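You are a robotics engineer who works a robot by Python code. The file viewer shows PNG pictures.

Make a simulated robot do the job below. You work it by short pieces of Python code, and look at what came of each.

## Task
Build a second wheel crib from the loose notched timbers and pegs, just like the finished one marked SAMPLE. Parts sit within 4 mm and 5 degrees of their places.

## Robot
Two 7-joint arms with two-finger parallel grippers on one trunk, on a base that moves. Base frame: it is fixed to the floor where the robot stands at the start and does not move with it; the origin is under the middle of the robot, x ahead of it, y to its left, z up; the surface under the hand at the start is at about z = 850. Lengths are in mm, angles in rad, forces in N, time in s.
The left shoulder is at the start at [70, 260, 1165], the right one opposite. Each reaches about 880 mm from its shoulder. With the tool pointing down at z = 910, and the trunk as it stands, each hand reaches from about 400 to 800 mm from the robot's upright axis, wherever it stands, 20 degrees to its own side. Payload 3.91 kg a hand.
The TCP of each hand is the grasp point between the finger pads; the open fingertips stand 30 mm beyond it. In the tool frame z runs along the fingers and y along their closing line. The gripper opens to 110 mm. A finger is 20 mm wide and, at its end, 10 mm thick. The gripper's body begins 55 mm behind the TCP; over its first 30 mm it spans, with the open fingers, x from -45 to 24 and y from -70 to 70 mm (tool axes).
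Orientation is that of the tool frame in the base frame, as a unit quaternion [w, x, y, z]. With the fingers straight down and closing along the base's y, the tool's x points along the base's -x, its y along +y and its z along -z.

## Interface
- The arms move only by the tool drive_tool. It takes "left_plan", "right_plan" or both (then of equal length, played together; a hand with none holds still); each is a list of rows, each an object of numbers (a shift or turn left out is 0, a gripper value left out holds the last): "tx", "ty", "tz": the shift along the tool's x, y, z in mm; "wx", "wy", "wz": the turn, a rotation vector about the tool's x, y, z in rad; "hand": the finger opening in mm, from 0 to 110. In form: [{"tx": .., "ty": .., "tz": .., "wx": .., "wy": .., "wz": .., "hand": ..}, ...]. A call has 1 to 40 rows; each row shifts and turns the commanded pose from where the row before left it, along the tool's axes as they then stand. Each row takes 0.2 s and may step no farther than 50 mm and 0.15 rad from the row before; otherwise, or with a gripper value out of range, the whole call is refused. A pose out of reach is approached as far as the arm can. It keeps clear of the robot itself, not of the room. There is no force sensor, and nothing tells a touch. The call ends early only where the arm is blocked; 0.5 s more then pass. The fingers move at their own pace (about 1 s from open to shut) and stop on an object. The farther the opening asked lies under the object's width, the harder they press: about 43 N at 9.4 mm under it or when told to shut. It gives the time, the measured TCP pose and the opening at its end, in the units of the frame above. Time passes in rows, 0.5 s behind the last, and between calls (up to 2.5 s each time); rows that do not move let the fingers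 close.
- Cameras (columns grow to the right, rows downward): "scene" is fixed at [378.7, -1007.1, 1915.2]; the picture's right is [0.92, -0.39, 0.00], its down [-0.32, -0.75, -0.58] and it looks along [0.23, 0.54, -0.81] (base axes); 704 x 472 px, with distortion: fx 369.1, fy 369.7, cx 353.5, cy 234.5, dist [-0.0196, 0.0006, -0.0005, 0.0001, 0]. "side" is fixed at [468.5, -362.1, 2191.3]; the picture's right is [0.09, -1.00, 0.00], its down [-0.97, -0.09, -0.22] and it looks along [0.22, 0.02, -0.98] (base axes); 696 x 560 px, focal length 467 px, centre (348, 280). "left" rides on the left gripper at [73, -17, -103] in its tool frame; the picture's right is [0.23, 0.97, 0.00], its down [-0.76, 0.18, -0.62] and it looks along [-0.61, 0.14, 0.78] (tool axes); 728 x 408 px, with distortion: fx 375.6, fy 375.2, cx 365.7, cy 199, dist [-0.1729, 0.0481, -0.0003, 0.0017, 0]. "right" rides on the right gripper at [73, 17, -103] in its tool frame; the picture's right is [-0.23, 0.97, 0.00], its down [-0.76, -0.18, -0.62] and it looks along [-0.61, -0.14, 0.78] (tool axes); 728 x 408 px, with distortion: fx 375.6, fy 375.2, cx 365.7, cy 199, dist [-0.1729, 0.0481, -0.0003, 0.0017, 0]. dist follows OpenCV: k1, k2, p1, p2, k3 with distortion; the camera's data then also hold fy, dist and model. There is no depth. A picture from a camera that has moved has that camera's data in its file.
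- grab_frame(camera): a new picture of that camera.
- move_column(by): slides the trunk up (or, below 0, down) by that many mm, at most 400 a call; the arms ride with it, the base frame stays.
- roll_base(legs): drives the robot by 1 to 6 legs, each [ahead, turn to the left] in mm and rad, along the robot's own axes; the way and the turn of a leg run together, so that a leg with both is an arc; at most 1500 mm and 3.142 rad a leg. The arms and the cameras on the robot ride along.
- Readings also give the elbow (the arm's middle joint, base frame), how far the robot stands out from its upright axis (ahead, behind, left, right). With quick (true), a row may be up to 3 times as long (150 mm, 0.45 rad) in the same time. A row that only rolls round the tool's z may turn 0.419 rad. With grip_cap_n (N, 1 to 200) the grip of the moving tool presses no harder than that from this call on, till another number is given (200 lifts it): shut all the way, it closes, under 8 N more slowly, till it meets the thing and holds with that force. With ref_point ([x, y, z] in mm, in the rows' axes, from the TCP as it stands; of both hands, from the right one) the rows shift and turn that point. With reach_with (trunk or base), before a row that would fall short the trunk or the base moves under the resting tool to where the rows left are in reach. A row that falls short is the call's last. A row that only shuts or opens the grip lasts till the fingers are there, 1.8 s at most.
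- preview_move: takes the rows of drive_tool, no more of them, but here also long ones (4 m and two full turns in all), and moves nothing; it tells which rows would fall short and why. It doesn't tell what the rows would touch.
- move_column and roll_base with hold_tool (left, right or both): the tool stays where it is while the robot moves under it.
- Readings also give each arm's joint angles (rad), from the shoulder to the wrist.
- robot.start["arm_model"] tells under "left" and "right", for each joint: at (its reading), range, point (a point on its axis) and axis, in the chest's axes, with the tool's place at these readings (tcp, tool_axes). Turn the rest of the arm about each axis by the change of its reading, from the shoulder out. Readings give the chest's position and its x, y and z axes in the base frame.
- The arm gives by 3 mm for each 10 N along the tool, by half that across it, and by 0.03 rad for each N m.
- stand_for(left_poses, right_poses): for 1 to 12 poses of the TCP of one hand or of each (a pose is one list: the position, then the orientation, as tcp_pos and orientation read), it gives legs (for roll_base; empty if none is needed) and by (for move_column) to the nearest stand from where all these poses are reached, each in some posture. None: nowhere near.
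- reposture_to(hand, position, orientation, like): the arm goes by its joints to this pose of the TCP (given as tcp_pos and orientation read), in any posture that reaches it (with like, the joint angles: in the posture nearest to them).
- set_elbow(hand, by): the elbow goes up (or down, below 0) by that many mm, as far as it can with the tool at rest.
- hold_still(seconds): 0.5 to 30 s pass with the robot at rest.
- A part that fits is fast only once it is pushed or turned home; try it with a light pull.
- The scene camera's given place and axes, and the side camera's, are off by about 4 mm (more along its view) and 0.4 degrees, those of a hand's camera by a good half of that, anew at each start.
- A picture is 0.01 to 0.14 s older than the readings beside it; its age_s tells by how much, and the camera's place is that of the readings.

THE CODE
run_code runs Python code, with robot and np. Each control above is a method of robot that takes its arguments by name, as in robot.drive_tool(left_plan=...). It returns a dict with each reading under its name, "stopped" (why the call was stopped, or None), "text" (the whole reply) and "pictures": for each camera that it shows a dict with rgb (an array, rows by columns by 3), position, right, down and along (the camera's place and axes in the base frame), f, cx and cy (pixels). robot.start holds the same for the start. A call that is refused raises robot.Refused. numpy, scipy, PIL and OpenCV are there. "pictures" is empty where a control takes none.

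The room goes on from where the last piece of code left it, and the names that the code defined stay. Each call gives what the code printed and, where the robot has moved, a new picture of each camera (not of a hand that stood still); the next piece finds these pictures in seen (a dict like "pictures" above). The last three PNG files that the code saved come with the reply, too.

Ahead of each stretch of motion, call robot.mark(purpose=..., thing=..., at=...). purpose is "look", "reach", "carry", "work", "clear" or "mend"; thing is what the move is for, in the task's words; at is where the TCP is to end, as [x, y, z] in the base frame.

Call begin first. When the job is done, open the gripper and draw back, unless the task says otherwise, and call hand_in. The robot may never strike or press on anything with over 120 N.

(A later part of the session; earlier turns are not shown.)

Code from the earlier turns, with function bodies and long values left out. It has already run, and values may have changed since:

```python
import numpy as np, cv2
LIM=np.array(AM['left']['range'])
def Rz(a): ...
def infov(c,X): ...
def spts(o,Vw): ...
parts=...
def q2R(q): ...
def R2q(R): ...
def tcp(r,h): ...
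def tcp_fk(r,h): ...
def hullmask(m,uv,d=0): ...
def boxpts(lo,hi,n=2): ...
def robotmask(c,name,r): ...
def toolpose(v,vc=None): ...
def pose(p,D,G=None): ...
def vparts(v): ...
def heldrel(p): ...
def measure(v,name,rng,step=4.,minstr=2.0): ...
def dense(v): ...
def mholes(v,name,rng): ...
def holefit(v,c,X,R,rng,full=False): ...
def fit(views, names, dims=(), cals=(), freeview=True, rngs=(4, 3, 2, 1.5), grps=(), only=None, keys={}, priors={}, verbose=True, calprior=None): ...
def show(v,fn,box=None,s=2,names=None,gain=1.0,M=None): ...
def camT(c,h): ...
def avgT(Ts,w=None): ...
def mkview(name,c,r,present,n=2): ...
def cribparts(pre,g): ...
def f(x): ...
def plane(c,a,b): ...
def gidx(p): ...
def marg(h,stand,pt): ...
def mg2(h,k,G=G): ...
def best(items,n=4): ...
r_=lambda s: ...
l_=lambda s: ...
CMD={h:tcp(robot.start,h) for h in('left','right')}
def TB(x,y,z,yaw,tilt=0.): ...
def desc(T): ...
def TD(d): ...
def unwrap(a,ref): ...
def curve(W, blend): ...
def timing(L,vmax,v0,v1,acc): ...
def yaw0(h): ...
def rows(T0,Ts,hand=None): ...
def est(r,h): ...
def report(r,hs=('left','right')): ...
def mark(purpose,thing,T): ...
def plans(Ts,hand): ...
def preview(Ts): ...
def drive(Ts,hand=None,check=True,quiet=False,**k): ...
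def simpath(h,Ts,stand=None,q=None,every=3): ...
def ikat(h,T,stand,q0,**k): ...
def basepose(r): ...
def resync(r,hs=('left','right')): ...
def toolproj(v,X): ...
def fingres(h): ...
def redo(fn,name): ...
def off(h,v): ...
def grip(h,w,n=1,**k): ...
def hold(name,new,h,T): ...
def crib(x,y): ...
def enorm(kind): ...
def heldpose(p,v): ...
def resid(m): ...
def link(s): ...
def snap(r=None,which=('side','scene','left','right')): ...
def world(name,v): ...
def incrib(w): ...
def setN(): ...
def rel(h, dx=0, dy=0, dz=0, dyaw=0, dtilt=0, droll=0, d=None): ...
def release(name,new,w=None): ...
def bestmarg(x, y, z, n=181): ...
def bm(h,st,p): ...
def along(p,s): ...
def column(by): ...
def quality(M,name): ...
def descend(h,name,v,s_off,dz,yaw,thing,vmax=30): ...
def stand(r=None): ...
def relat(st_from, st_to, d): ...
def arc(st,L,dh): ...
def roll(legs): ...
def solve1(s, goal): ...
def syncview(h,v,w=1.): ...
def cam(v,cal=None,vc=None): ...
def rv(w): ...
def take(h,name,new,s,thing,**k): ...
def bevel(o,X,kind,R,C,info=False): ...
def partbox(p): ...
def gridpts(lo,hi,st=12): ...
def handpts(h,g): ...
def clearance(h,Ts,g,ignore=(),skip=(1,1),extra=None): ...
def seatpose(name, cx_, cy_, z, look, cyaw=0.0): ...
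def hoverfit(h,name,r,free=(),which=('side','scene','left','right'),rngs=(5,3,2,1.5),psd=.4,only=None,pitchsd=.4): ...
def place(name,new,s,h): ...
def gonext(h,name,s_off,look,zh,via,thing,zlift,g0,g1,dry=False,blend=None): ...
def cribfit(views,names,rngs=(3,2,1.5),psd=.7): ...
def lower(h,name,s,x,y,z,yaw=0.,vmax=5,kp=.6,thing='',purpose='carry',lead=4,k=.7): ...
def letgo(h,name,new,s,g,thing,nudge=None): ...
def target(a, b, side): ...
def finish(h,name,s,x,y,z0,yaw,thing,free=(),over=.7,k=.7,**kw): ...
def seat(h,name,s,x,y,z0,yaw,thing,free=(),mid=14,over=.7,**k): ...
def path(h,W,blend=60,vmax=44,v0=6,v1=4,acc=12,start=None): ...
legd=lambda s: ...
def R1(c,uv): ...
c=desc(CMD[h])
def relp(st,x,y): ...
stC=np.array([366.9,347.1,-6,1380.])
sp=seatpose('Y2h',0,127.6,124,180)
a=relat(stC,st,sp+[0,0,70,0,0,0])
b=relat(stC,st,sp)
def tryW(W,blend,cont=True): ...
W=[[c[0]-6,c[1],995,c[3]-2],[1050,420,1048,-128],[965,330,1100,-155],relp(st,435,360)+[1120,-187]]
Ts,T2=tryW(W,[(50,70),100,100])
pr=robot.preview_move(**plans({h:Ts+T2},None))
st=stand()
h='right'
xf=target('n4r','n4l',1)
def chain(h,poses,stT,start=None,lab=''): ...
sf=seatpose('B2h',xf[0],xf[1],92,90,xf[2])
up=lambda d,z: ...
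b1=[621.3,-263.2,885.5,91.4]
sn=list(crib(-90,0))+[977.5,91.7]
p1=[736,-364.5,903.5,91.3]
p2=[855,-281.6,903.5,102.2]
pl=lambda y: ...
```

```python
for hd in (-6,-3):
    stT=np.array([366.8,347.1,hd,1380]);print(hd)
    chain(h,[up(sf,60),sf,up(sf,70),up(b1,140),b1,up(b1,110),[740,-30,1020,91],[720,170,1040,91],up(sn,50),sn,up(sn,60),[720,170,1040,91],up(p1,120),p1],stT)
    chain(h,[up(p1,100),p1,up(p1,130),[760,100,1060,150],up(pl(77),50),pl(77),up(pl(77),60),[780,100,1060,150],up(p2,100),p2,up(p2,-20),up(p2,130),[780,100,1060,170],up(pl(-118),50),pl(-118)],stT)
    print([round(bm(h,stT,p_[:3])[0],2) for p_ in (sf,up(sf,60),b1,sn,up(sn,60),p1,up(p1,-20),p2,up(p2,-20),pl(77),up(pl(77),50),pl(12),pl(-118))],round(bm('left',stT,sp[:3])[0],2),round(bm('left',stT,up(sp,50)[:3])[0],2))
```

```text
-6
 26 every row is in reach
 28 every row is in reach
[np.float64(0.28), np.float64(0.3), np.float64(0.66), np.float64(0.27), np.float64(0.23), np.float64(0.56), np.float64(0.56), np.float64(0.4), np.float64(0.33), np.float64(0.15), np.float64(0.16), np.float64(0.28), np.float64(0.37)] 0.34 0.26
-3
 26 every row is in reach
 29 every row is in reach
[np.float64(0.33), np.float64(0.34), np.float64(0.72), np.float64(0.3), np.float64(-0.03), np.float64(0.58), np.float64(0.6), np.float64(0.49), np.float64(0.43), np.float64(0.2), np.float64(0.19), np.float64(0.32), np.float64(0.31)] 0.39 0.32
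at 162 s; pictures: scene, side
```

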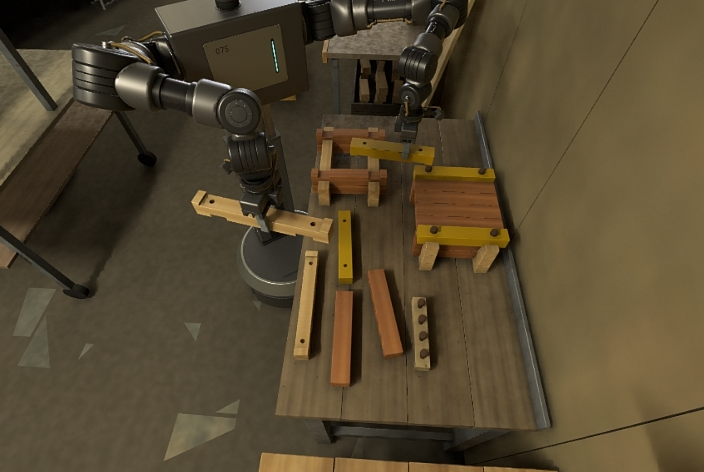

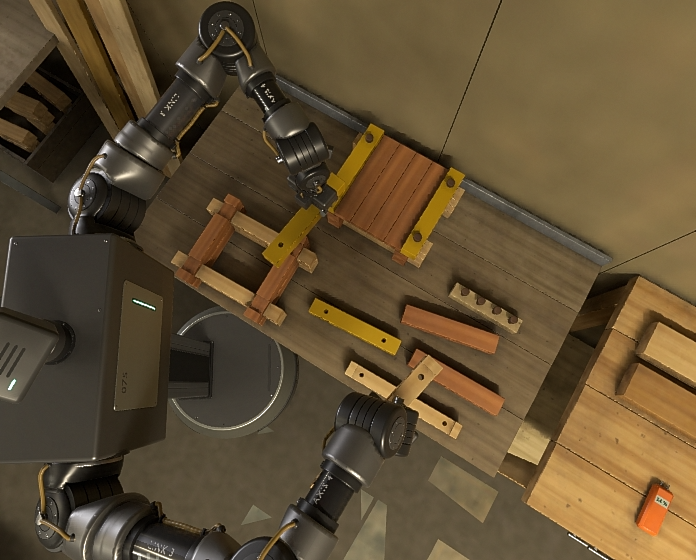

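```python
st=stand();goal=np.array([st[0],st[1],-5,st[3]])
Tend=TD(relat(st,goal,desc(CMD['right'])));mark('carry','bearer',Tend)
r=roll([[0,-5-st[2]]])
s,M=hoverfit('right','B2h',r,pitchsd=1)
show(s['side'],'a.png');show(s['right'],'b.png')
```

```text
t 165.1 stopped None base [367.7 347.6] -6.14 chest z 1380.1
left cmd [ 840.39  658.83 1118.15 -136.09    0.      0.  ] gap 43.7 q [ 1.91  0.94 -2.05  2.12 -1.29  0.06  0.45]
   read [-0.25 -0.06 -0.25  0.04  0.08 -0.24] fk [ 0.5   0.12  0.51 -0.07  0.05 -0.19]
right cmd [ 920.84  141.   1234.45   38.97    0.      0.  ] gap 39.8 q [ 2.07  0.23 -2.07  1.52 -1.22  0.5   2.04]
   read [-0.29  0.01  0.45 -0.    0.14  0.21] fk [ 0.59 -0.03 -0.89  0.    0.17  0.1 ]
[629.0, 284.0, 626.0, 396.0] [ 368.21  347.31   -6.17 1380.1 ]
p B2h: x=-15.00(0.26) y=-0.04(0.05) z=-36.74(0.19) yaw=-0.00(0.04) pitch=-0.01(0.16)
v 197: 0.44(0.27) 0.53(0.22) 0.08(0.31) -0.21(0.57) 1.17(0.89) 0.27(0.67)
v 198: 0.15(0.23) -0.27(0.21) -0.19(0.14) -1.03(0.48) -0.94(0.78) -0.41(0.38)
resid [(195, 'side', 647, 0.17), (196, 'scene', 600, 0.21), (197, 'left', 200, 0.27), (198, 'right', 470, 0.37)]
held in crib [ 184.64 -183.78  349.36   37.25    0.15   -0.2 ] (0.08, 107) off [-0.42 -0.24  0.1  -0.01  0.16  0.2 ]
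at 165 s; pictures: scene, right, left, side, a.png, b.png
```

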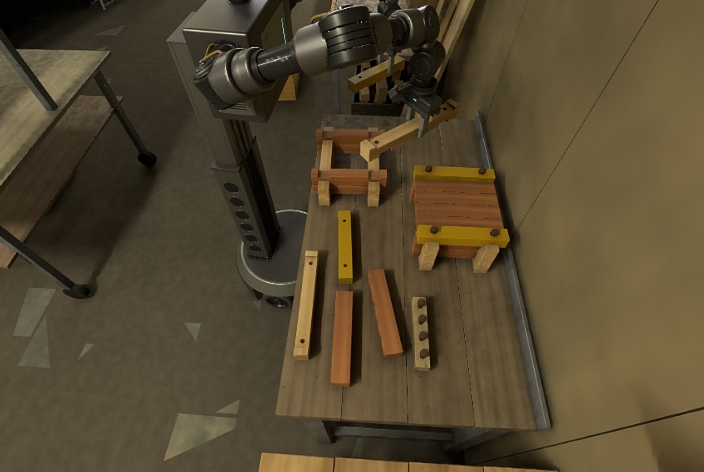

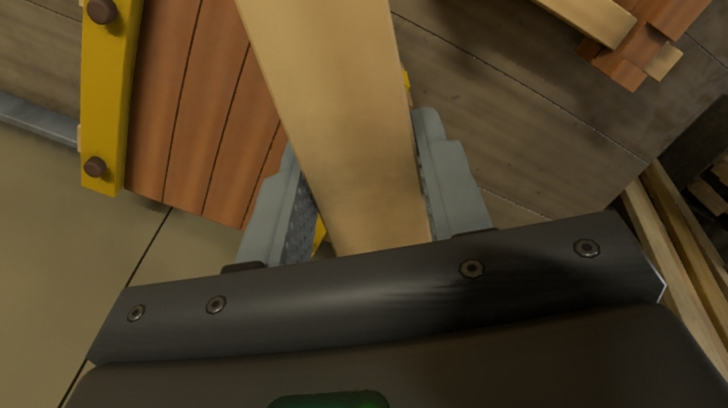

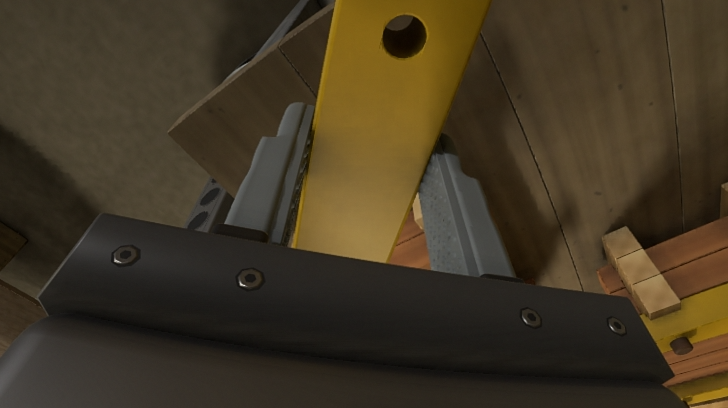

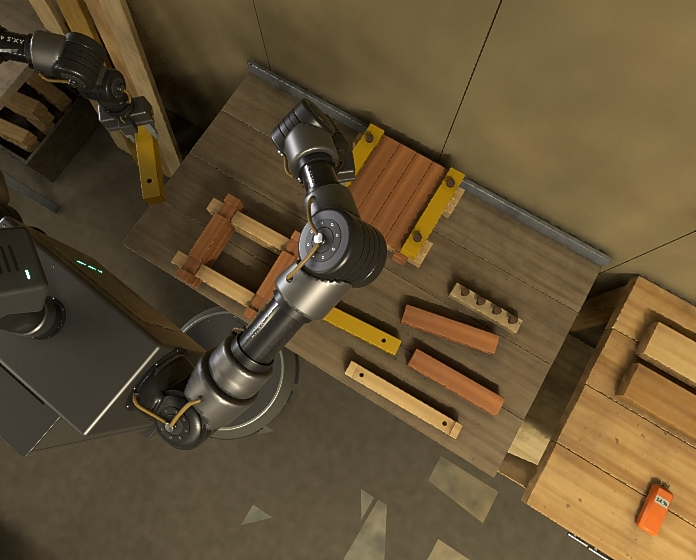

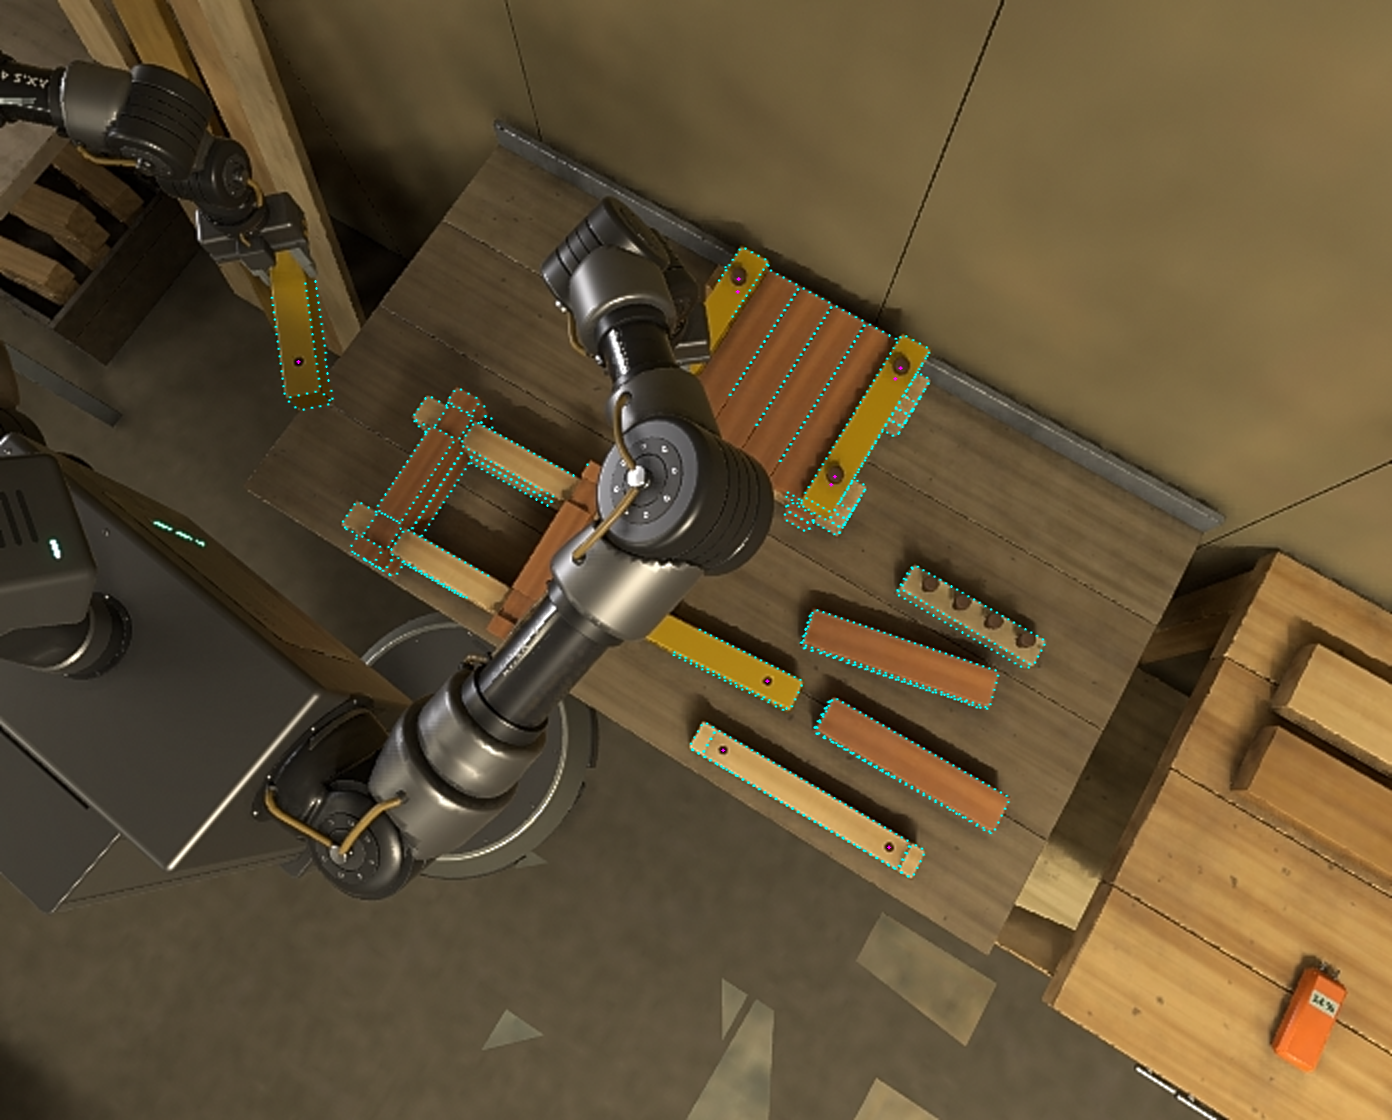

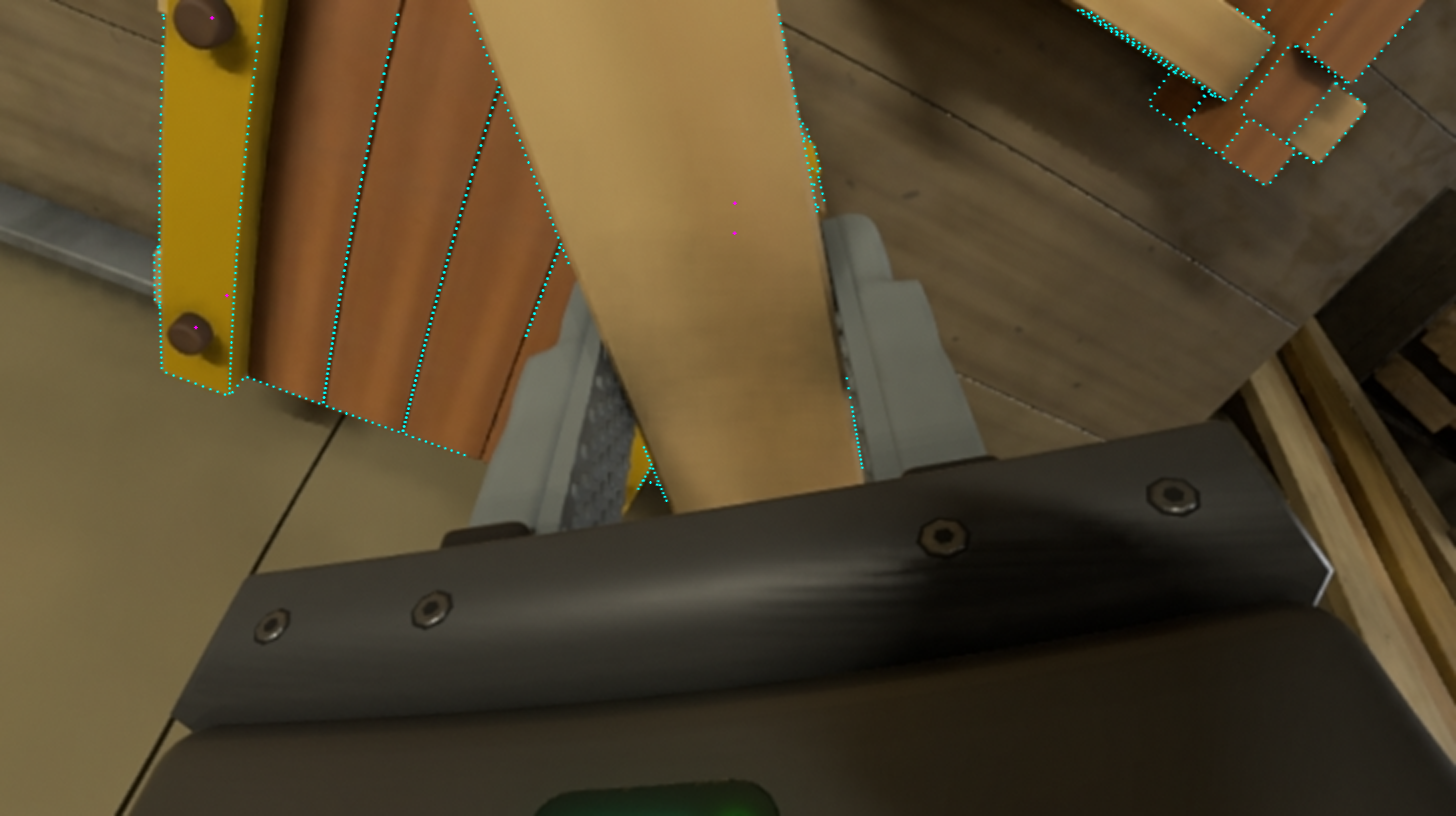

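```python
h='right';sf=seatpose('B2h',xf[0],xf[1],123,90,xf[2])
Ts=path(h,[up(sf,65),sf],blend=[(120,45)],vmax=44)
clearance(h,Ts,40);mark('carry','bearer',Ts[-1]);r=drive({h:Ts})
s,M=hoverfit(h,'B2h',r,free=['n4r','n4l'],psd=.25)
show(s['right'],'a.png');show(s['scene'],'b.png',box=(280,80,460,240),s=6);show(s['side'],'c.png',box=(150,160,360,340),s=5)
```

```text
clear sCl:163 sCl:151 sCl:133 sCl:119 sCl:113 sCl:114 n4r:98 n4r:67 n4r:38 n4l:18 n4l:9
t 168.0 stopped None base [367.7 347.5] -6.14 chest z 1383.4
right cmd [ 808.42  327.37 1008.24   91.57    0.01   -0.  ] gap 39.8 q [ 1.68 -0.18 -2.16  1.63 -0.95  0.08  1.67]
   read [ 0.63 -1.09 -1.04 -0.32 -0.2  -0.29] fk [ 0.93 -1.9  -0.23 -0.37 -0.12 -0.25]
p B2h: x=-15.04(0.27) y=0.03(0.06) z=-37.11(0.26) yaw=-0.04(0.04) pitch=0.05(0.24)
p n4r: dx=0.05(0.23) dy=0.15(0.23) yaw=0.23(0.06)
p n4l: dx=0.53(0.12) dy=0.03(0.16) yaw=0.20(0.06)
v 201: 0.61(0.27) 0.60(0.22) -0.01(0.34) -0.21(0.60) 1.40(0.90) 0.48(0.66)
v 202: -0.17(0.18) -0.51(0.18) 0.69(0.25) 0.01(1.07) 0.09(1.03) -0.97(0.84)
resid [(199, 'side', 684, 0.16), (200, 'scene', 547, 0.22), (201, 'left', 202, 0.26), (202, 'right', 252, 0.38)]
held in crib [ 89.87  -1.99 122.48  -0.57  -0.05   0.32] (0.21, 85) off [ 0.15 -2.35 -0.14 -0.4  -0.11 -0.32]
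   n4r [   0.05 -109.85    0.23] (0.35, 36)
   n4l [  0.53 110.03   0.2 ] (0.37, 130)
at 168 s; pictures: scene, right, side, a.png, b.png, c.png
```

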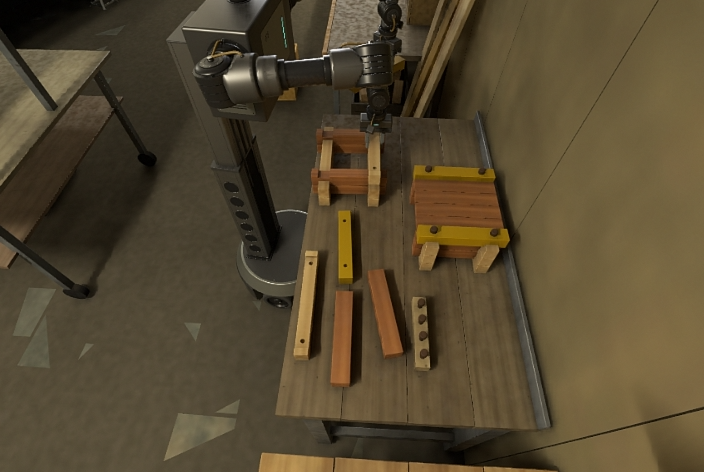

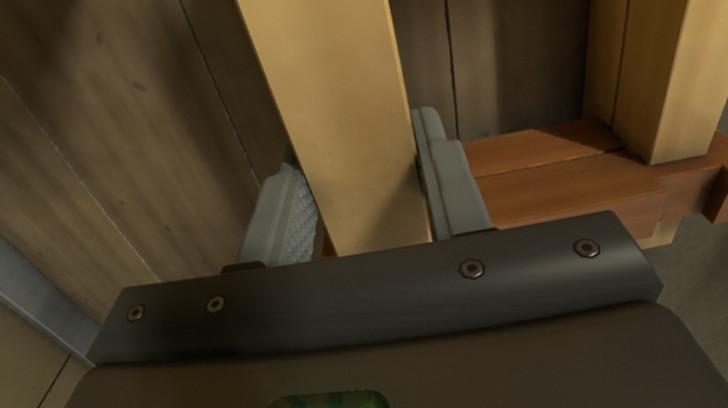

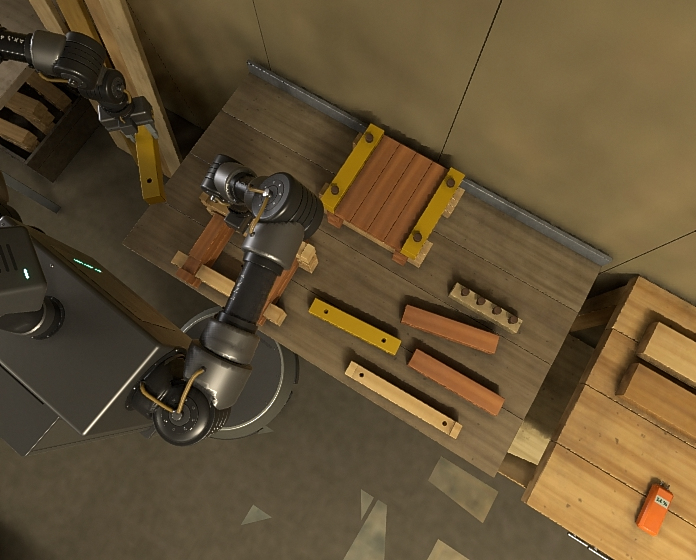

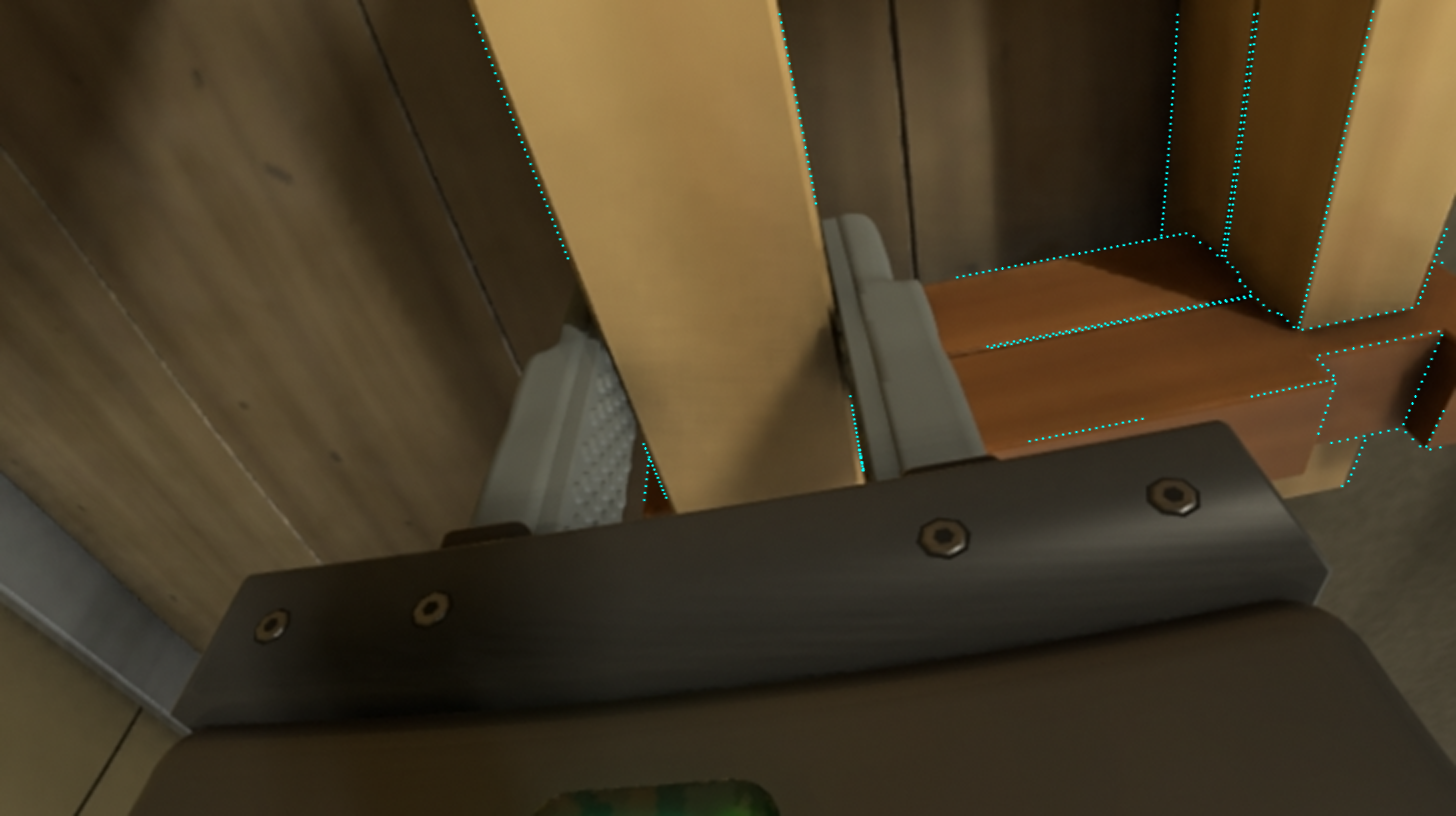

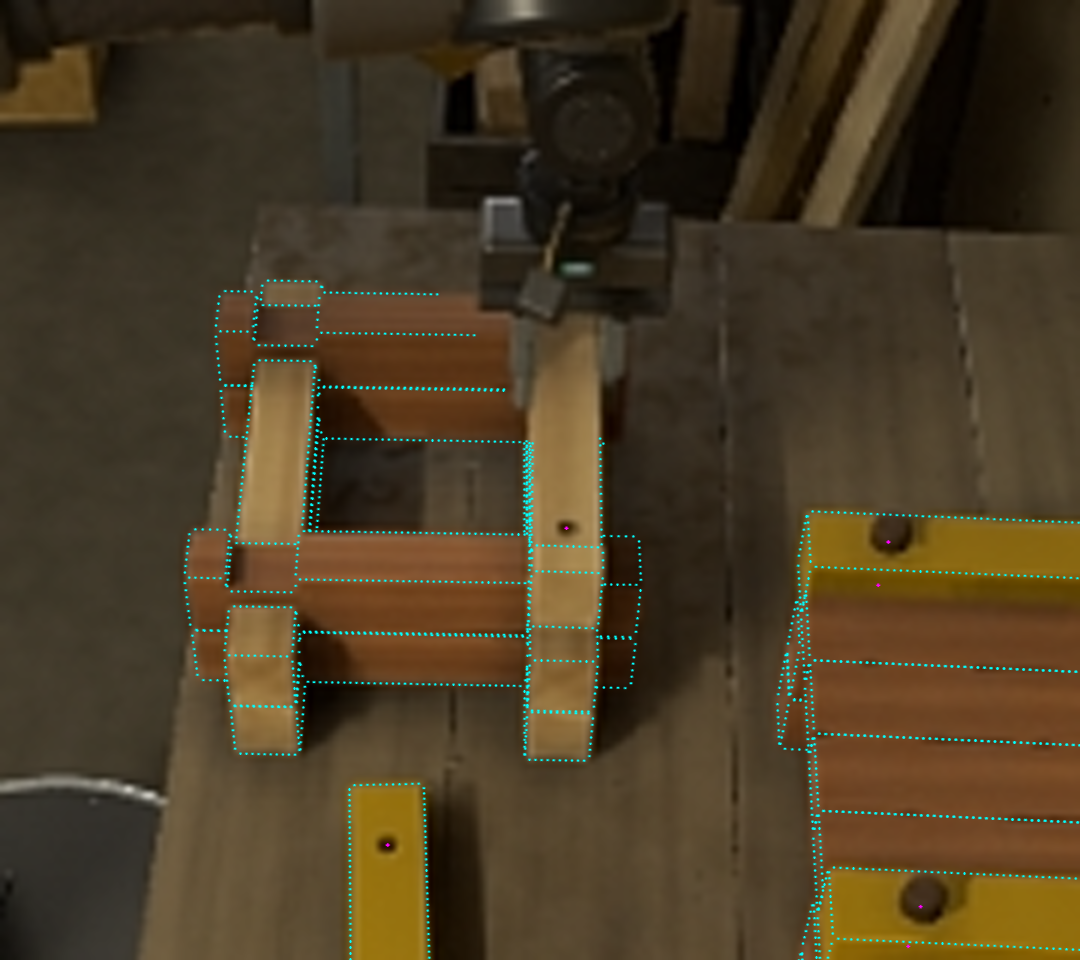

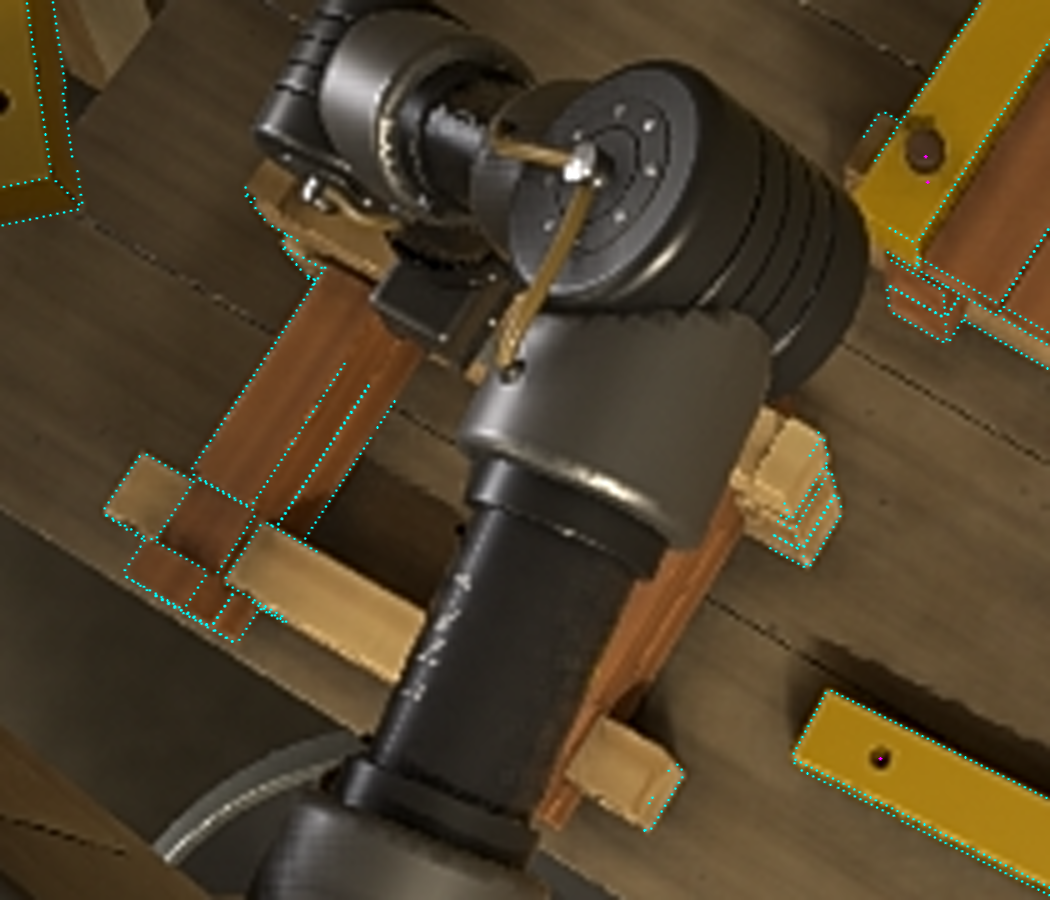

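```python
xf=target('n4r','n4l',1)
s,ok=seat(h,'B2h',s,xf[0],xf[1],92,xf[2],'bearer',free=['n4r','n4l'])
show(s['right'],'a.png');show(s['scene'],'b.png',box=(280,80,460,240),s=6)
```

```text
target [90.29  0.43] -0.12 span 219.85
t 169.6 stopped None base [367.7 347.6] -6.14 chest z 1380.3
right cmd [808.6  329.26 991.75  92.02   0.04  -0.  ] gap 39.8 q [ 1.62 -0.17 -2.14  1.59 -0.99  0.04  1.62]
   read [ 0.28 -1.94 -0.15 -0.01 -0.16 -0.19] fk [-0.07 -0.95 -0.66 -0.05 -0.02 -0.17]
p B2h: x=-15.06(0.28) y=0.06(0.05) z=-37.64(0.24) yaw=-0.03(0.04) pitch=-0.21(0.23)
p n4r: dx=0.06(0.15) dy=0.11(0.14) yaw=0.23(0.04)
p n4l: dx=0.34(0.11) dy=0.08(0.12) yaw=0.21(0.04)
v 205: 0.45(0.28) 0.43(0.22) 0.08(0.33) -0.09(0.60) 1.27(0.90) 0.41(0.67)
v 206: -0.00(0.18) -1.36(0.17) -0.19(0.25) -0.96(1.04) 0.56(1.03) -0.92(0.90)
resid [(203, 'side', 678, 0.16), (204, 'scene', 542, 0.22), (205, 'left', 208, 0.26), (206, 'right', 223, 0.28)]
held in crib [ 90.59  -0.17 105.2    0.16  -0.23   0.19] (0.28, 84) off [ 0.4  -2.49 -0.35 -0.12 -0.05 -0.19]
   n4r [   0.06 -109.89    0.23] (0.37, 35)
   n4l [  0.34 110.08   0.21] (0.23, 97)
t 171.2 stopped None base [367.7 347.6] -6.14 chest z 1380.8
right cmd [808.42 329.58 977.85  91.74   0.11  -0.  ] gap 39.8 q [ 1.59 -0.18 -2.15  1.57 -0.99  0.03  1.61]
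   read [-0.56 -0.87 -0.65  0.18 -0.07 -0.16] fk [-0.13 -0.44 -0.05  0.1  -0.04 -0.1 ]
p B2h: x=-14.94(0.26) y=0.05(0.05) z=-38.04(0.22) yaw=-0.03(0.04) pitch=-0.07(0.23)
p n4r: dx=0.07(0.23) dy=0.01(0.23) yaw=0.23(0.06)
p n4l: dx=0.12(0.13) dy=0.33(0.13) yaw=0.22(0.06)
v 209: 0.41(0.25) 0.59(0.19) 0.06(0.31) -0.96(0.53) 0.78(0.82) 0.38(0.57)
v 210: 0.28(0.18) -1.81(0.16) 0.49(0.24) -0.81(1.03) -0.08(1.03) 0.00(0.88)
resid [(207, 'side', 685, 0.16), (208, 'scene', 545, 0.22), (209, 'left', 218, 0.25), (210, 'right', 217, 0.24)]
held in crib [89.85  0.03 92.    0.16  0.18  0.08] (0.21, 89) off [-0.25 -2.5   0.64  0.16  0.14 -0.08]
   n4r [   0.07 -109.99    0.23] (0.3, 36)
   n4l [  0.12 110.33   0.22] (0.2, 102)
seated True
at 171 s; pictures: scene, right, side, a.png, b.png
```

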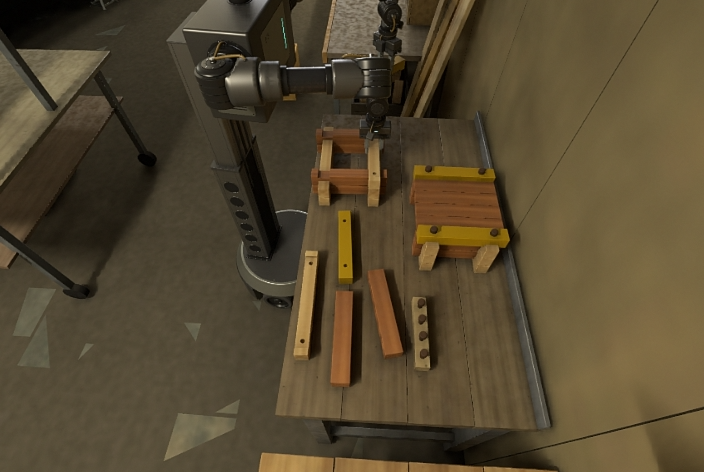

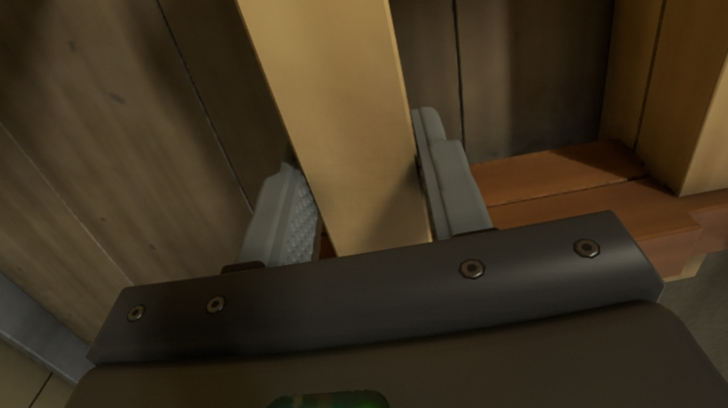

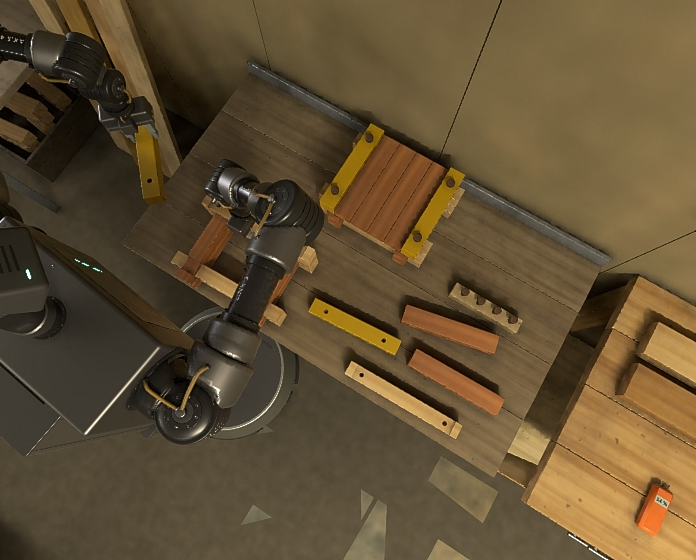

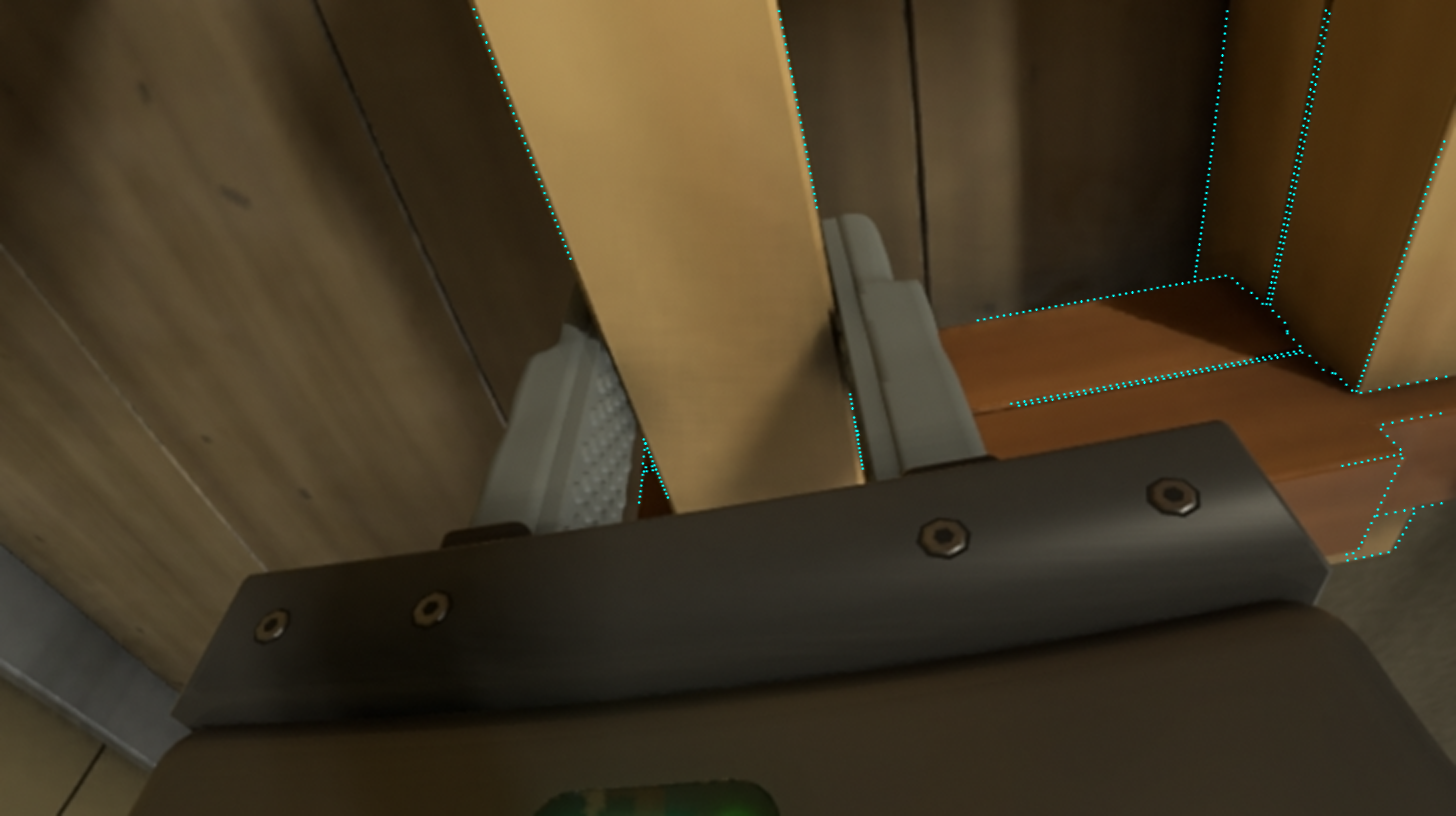

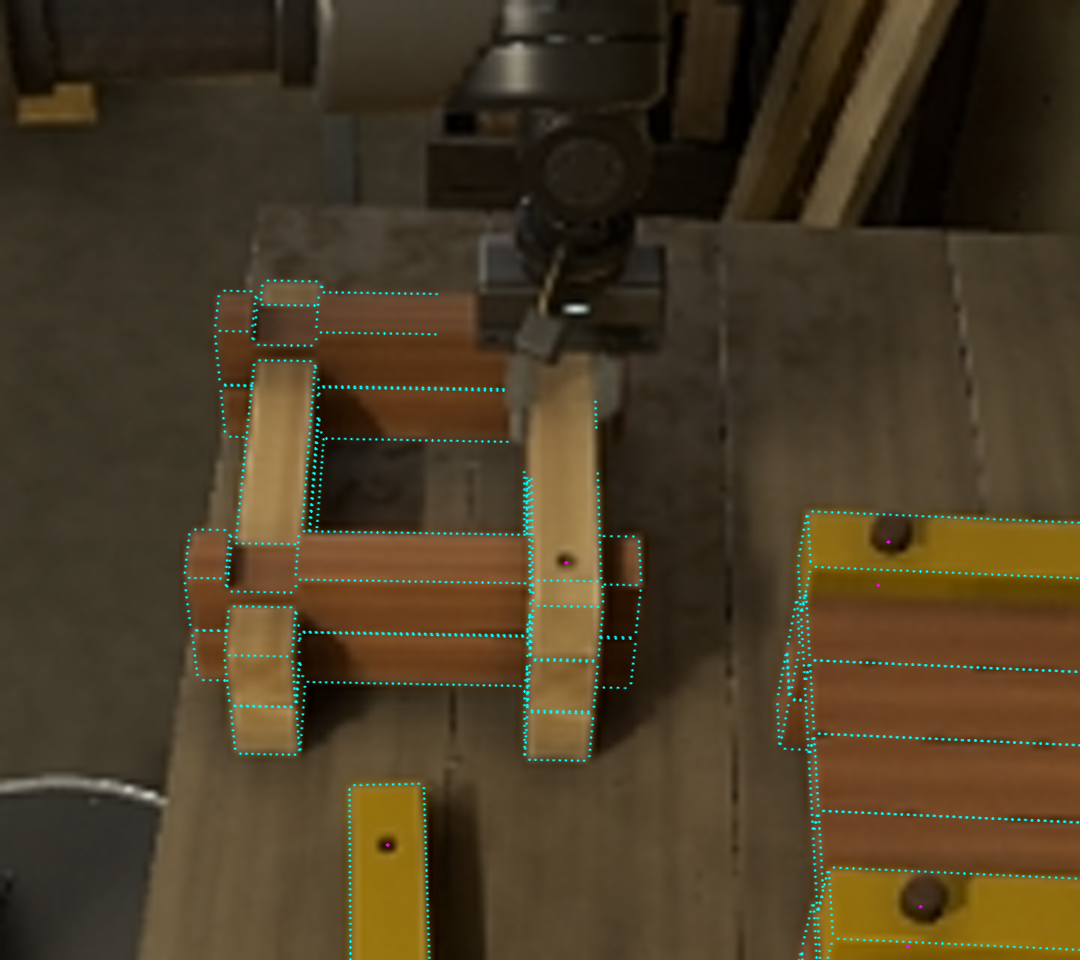

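```python
print([n for n in parts if n[0]=='n'])
for n in ['5f','5n','Cl','Cr','P0','P1','P2','P3']:
    if 'n'+n not in parts: parts['n'+n]=dict(parts['s'+n],grp='N')
    parts['n'+n].pop('pegged',None)
r=letgo(h,'B2h','n5f',s,60,'bearer')
s=gonext(h,'B1',0,0,975,[[760,60,1050,91.5]],'bearer',1065,60,60)
cribfit([s['side'],s['scene']],['n5f'])
show(s['right'],'a.png');show(s['side'],'c.png',box=(150,160,360,340),s=5)
```

```text
['n1n', 'n3n', 'n5n', 'n1f', 'n3f', 'n5f', 'n2r', 'n4r', 'nCr', 'n2l', 'n4l', 'nCl', 'nP0', 'nP1', 'nP2', 'nP3']
t 172.1 stopped None base [367.7 347.5] -6.14 chest z 1380.8
right cmd [808.42 329.58 977.85  91.74   0.11  -0.  ] gap 59.7 q [ 1.6  -0.18 -2.15  1.57 -0.99  0.03  1.61]
   read [-0.79 -1.32  0.35  0.18  0.18 -0.19] fk [-0.7  -0.09  0.75  0.16  0.16 -0.08]
clear n5f:9 n5f:9 n5f:30 n5f:46 n5f:44 n5f:42 n5f:39 n5f:39 n5f:66 n5f:103 Y1:114 Y1:105 B1:93 B1:82 B1:73 B1:64 B1:57 B1:53 B1:52
t 176.4 stopped None base [367.7 347.5] -6.14 chest z 1380.6
right cmd [ 621.26 -263.19  975.     91.41    0.      0.  ] gap 59.7 q [ 1.57  1.5  -2.11  1.84 -1.04 -0.14  0.17]
   read [ 0.26 -0.1   1.4  -0.07  0.06  0.1 ] fk [-0.68 -0.12  2.43 -0.02  0.11  0.  ]
p B1: x=620.95(0.13) y=-263.23(0.21) yaw=91.35(0.07)
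v 214: -0.43(0.13) -0.56(0.20) 0.19(0.27) -1.96(0.83) 1.35(0.63) 0.31(0.48)
resid [(214, 'right', 591, 0.34), (211, 'side', 565, 0.17), (212, 'scene', 418, 0.26)]
off [-0.8  -1.15  2.56 -0.04  0.27  0.03] (0.16, 198)
   n5f [89.52 -0.1  92.    0.2 ] (0.08, 73)
at 176 s; pictures: scene, right, side, a.png, c.png
```

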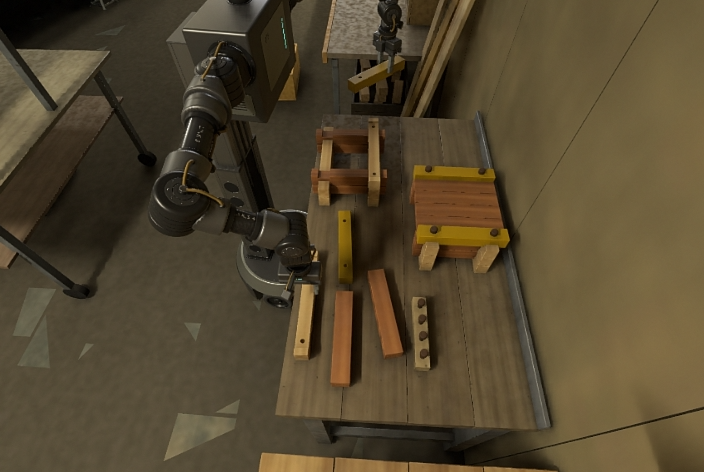

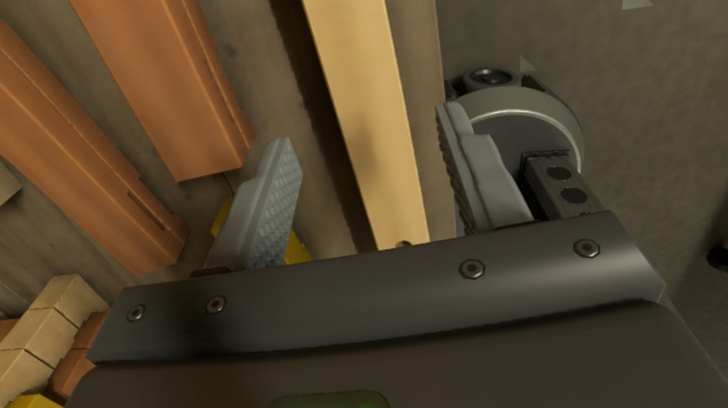

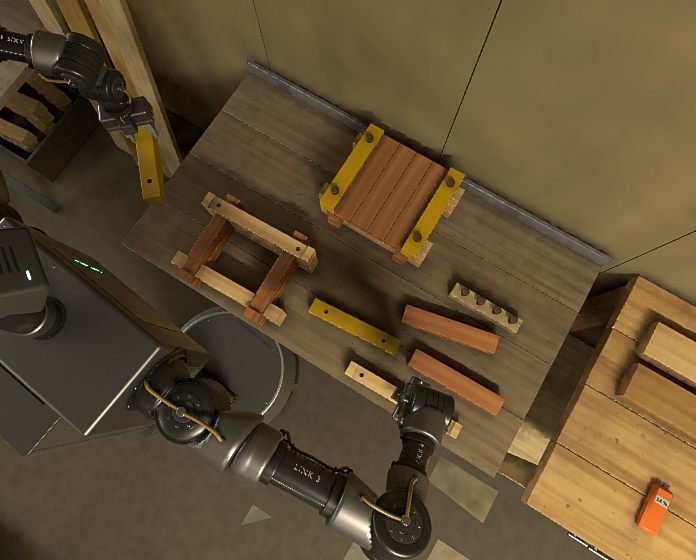

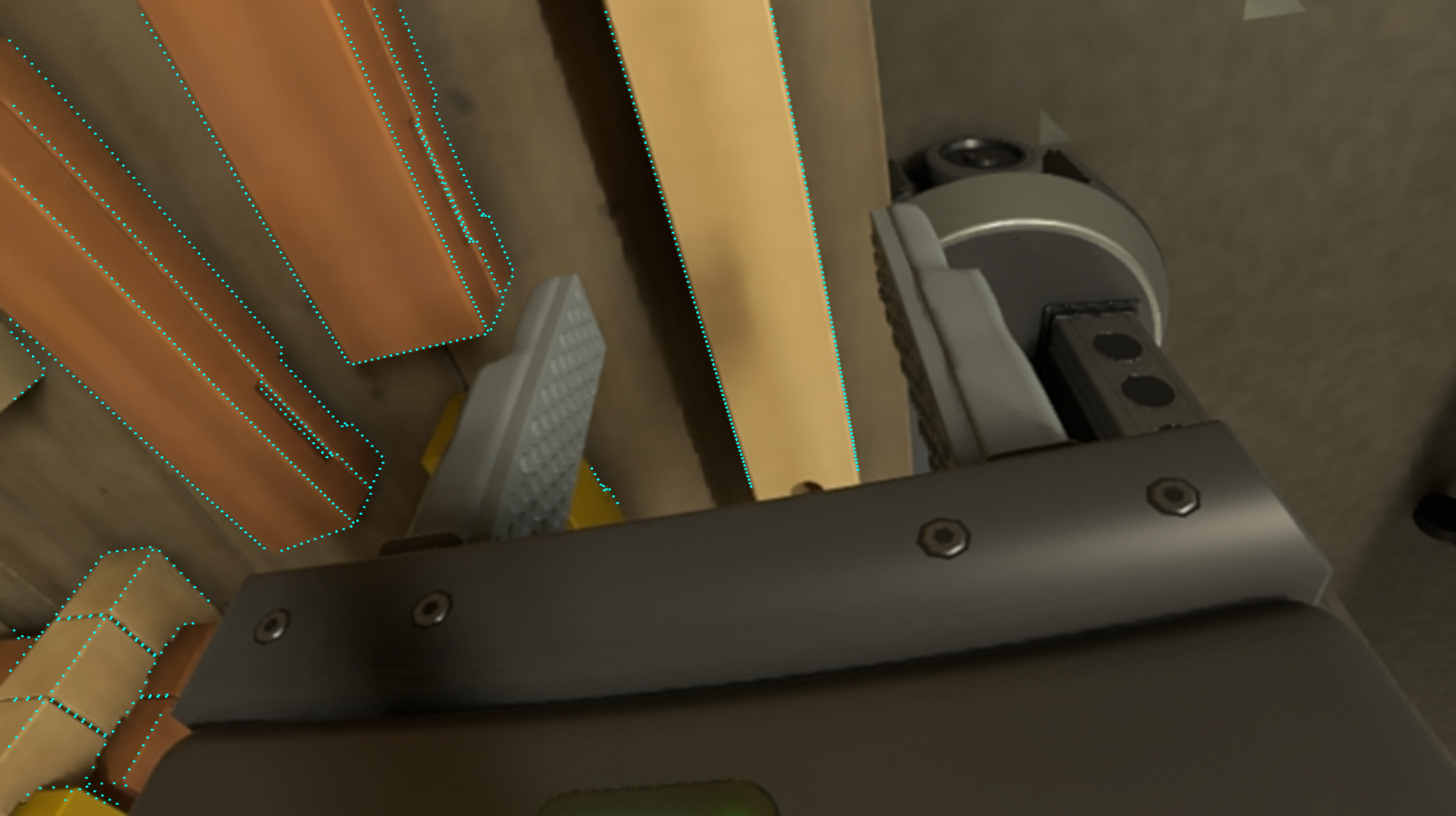

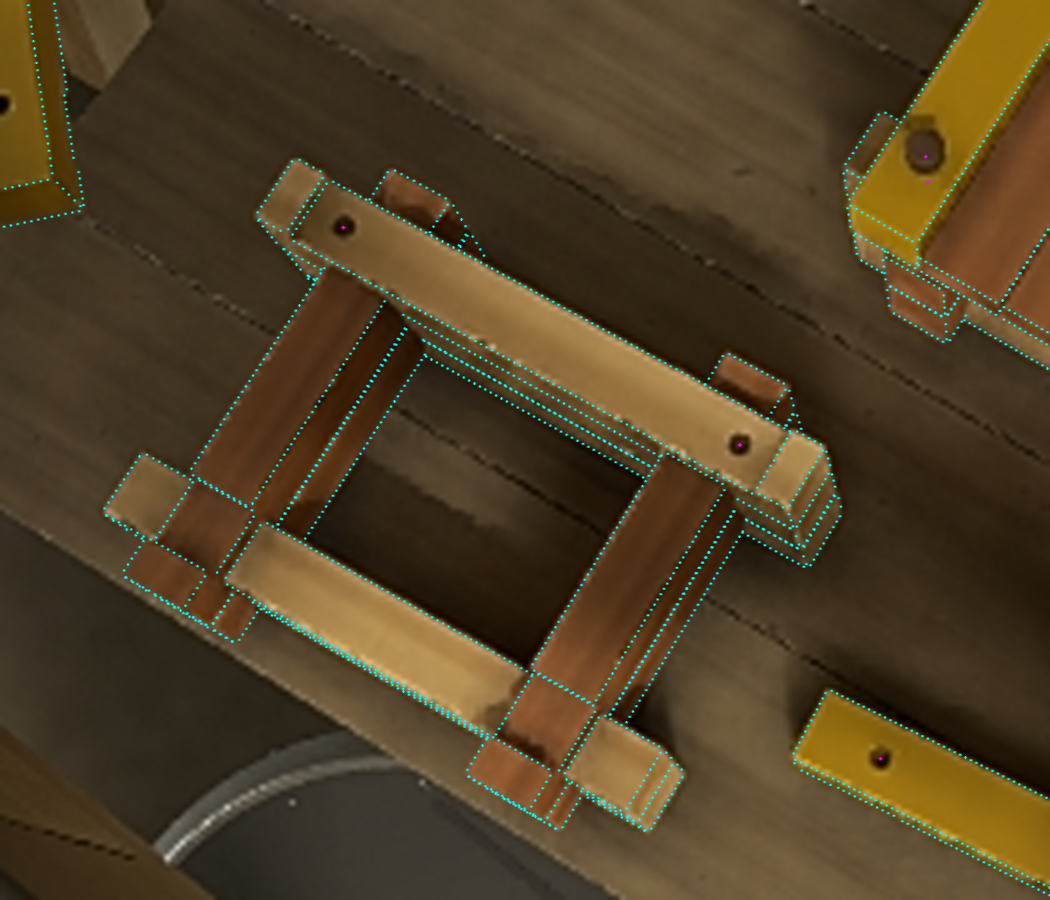

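```python
s,ok=descend(h,'B1',s[h],0,37.5,parts['B1']['yaw'],'bearer')
if ok:
    s2=take(h,'B1','B1h',s,'bearer');show(s2[h],'a.png')
```

```text
t 177.9 stopped None base [367.7 347.5] -6.14 chest z 1380.5
right cmd [ 621.75 -262.08  883.44   91.4    -0.19   -0.02] gap 59.7 q [ 1.3   1.33 -2.19  1.66 -0.69 -0.13  0.15]
   read [-1.31 -1.96  1.06 -0.05  0.19  0.02] fk [-2.45 -1.32  1.55  0.05  0.27 -0.02]
p B1: x=621.12(0.11) y=-263.12(0.20) yaw=91.35(0.07)
v 215: 0.23(0.16) -0.09(0.13) -0.18(0.18) 0.32(1.07) 3.14(0.53) -0.46(0.53)
resid [(215, 'right', 388, 0.36), (216, 'side', 806, 0.18), (217, 'scene', 576, 0.24)]
moved 0.17 0.1 along -0.87 lateral 0.7 dz -0.86 dyaw 0.0 quality (0.1, 140) off [-1.31 -1.93  1.7  -0.04  0.32 -0.09]
t 179.0 stopped None base [367.7 347.6] -6.14 chest z 1380.4
right cmd [ 621.75 -262.08  883.44   91.4    -0.19   -0.02] gap 40.0 q [ 1.3   1.33 -2.19  1.66 -0.69 -0.13  0.15]
   read [-1.26 -1.83  0.86 -0.05  0.34  0.06] fk [-1.75 -1.46  1.51  0.04  0.37  0.11]
held {'kind': 'bearer', 'hand': 'right', 'x': 0.9548795814692747, 'y': 0.0, 'z': -36.63686515779798, 'yaw': 0.0, 'pitch': -0.13251374052614515, 'roll': 0.0} was y -0.78 yaw -0.0
p B1h: x=0.95(0.30) y=0.02(0.06) yaw=0.03(0.06) z=-36.64(0.16)
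v 218: 0.23(0.21) 0.16(0.12) 0.08(0.25) 2.17(1.07) 3.63(0.64) -0.98(0.52)
resid [(218, 'right', 373, 0.4)]
(0.07, 61)
at 179 s; pictures: scene, right, side, a.png
```

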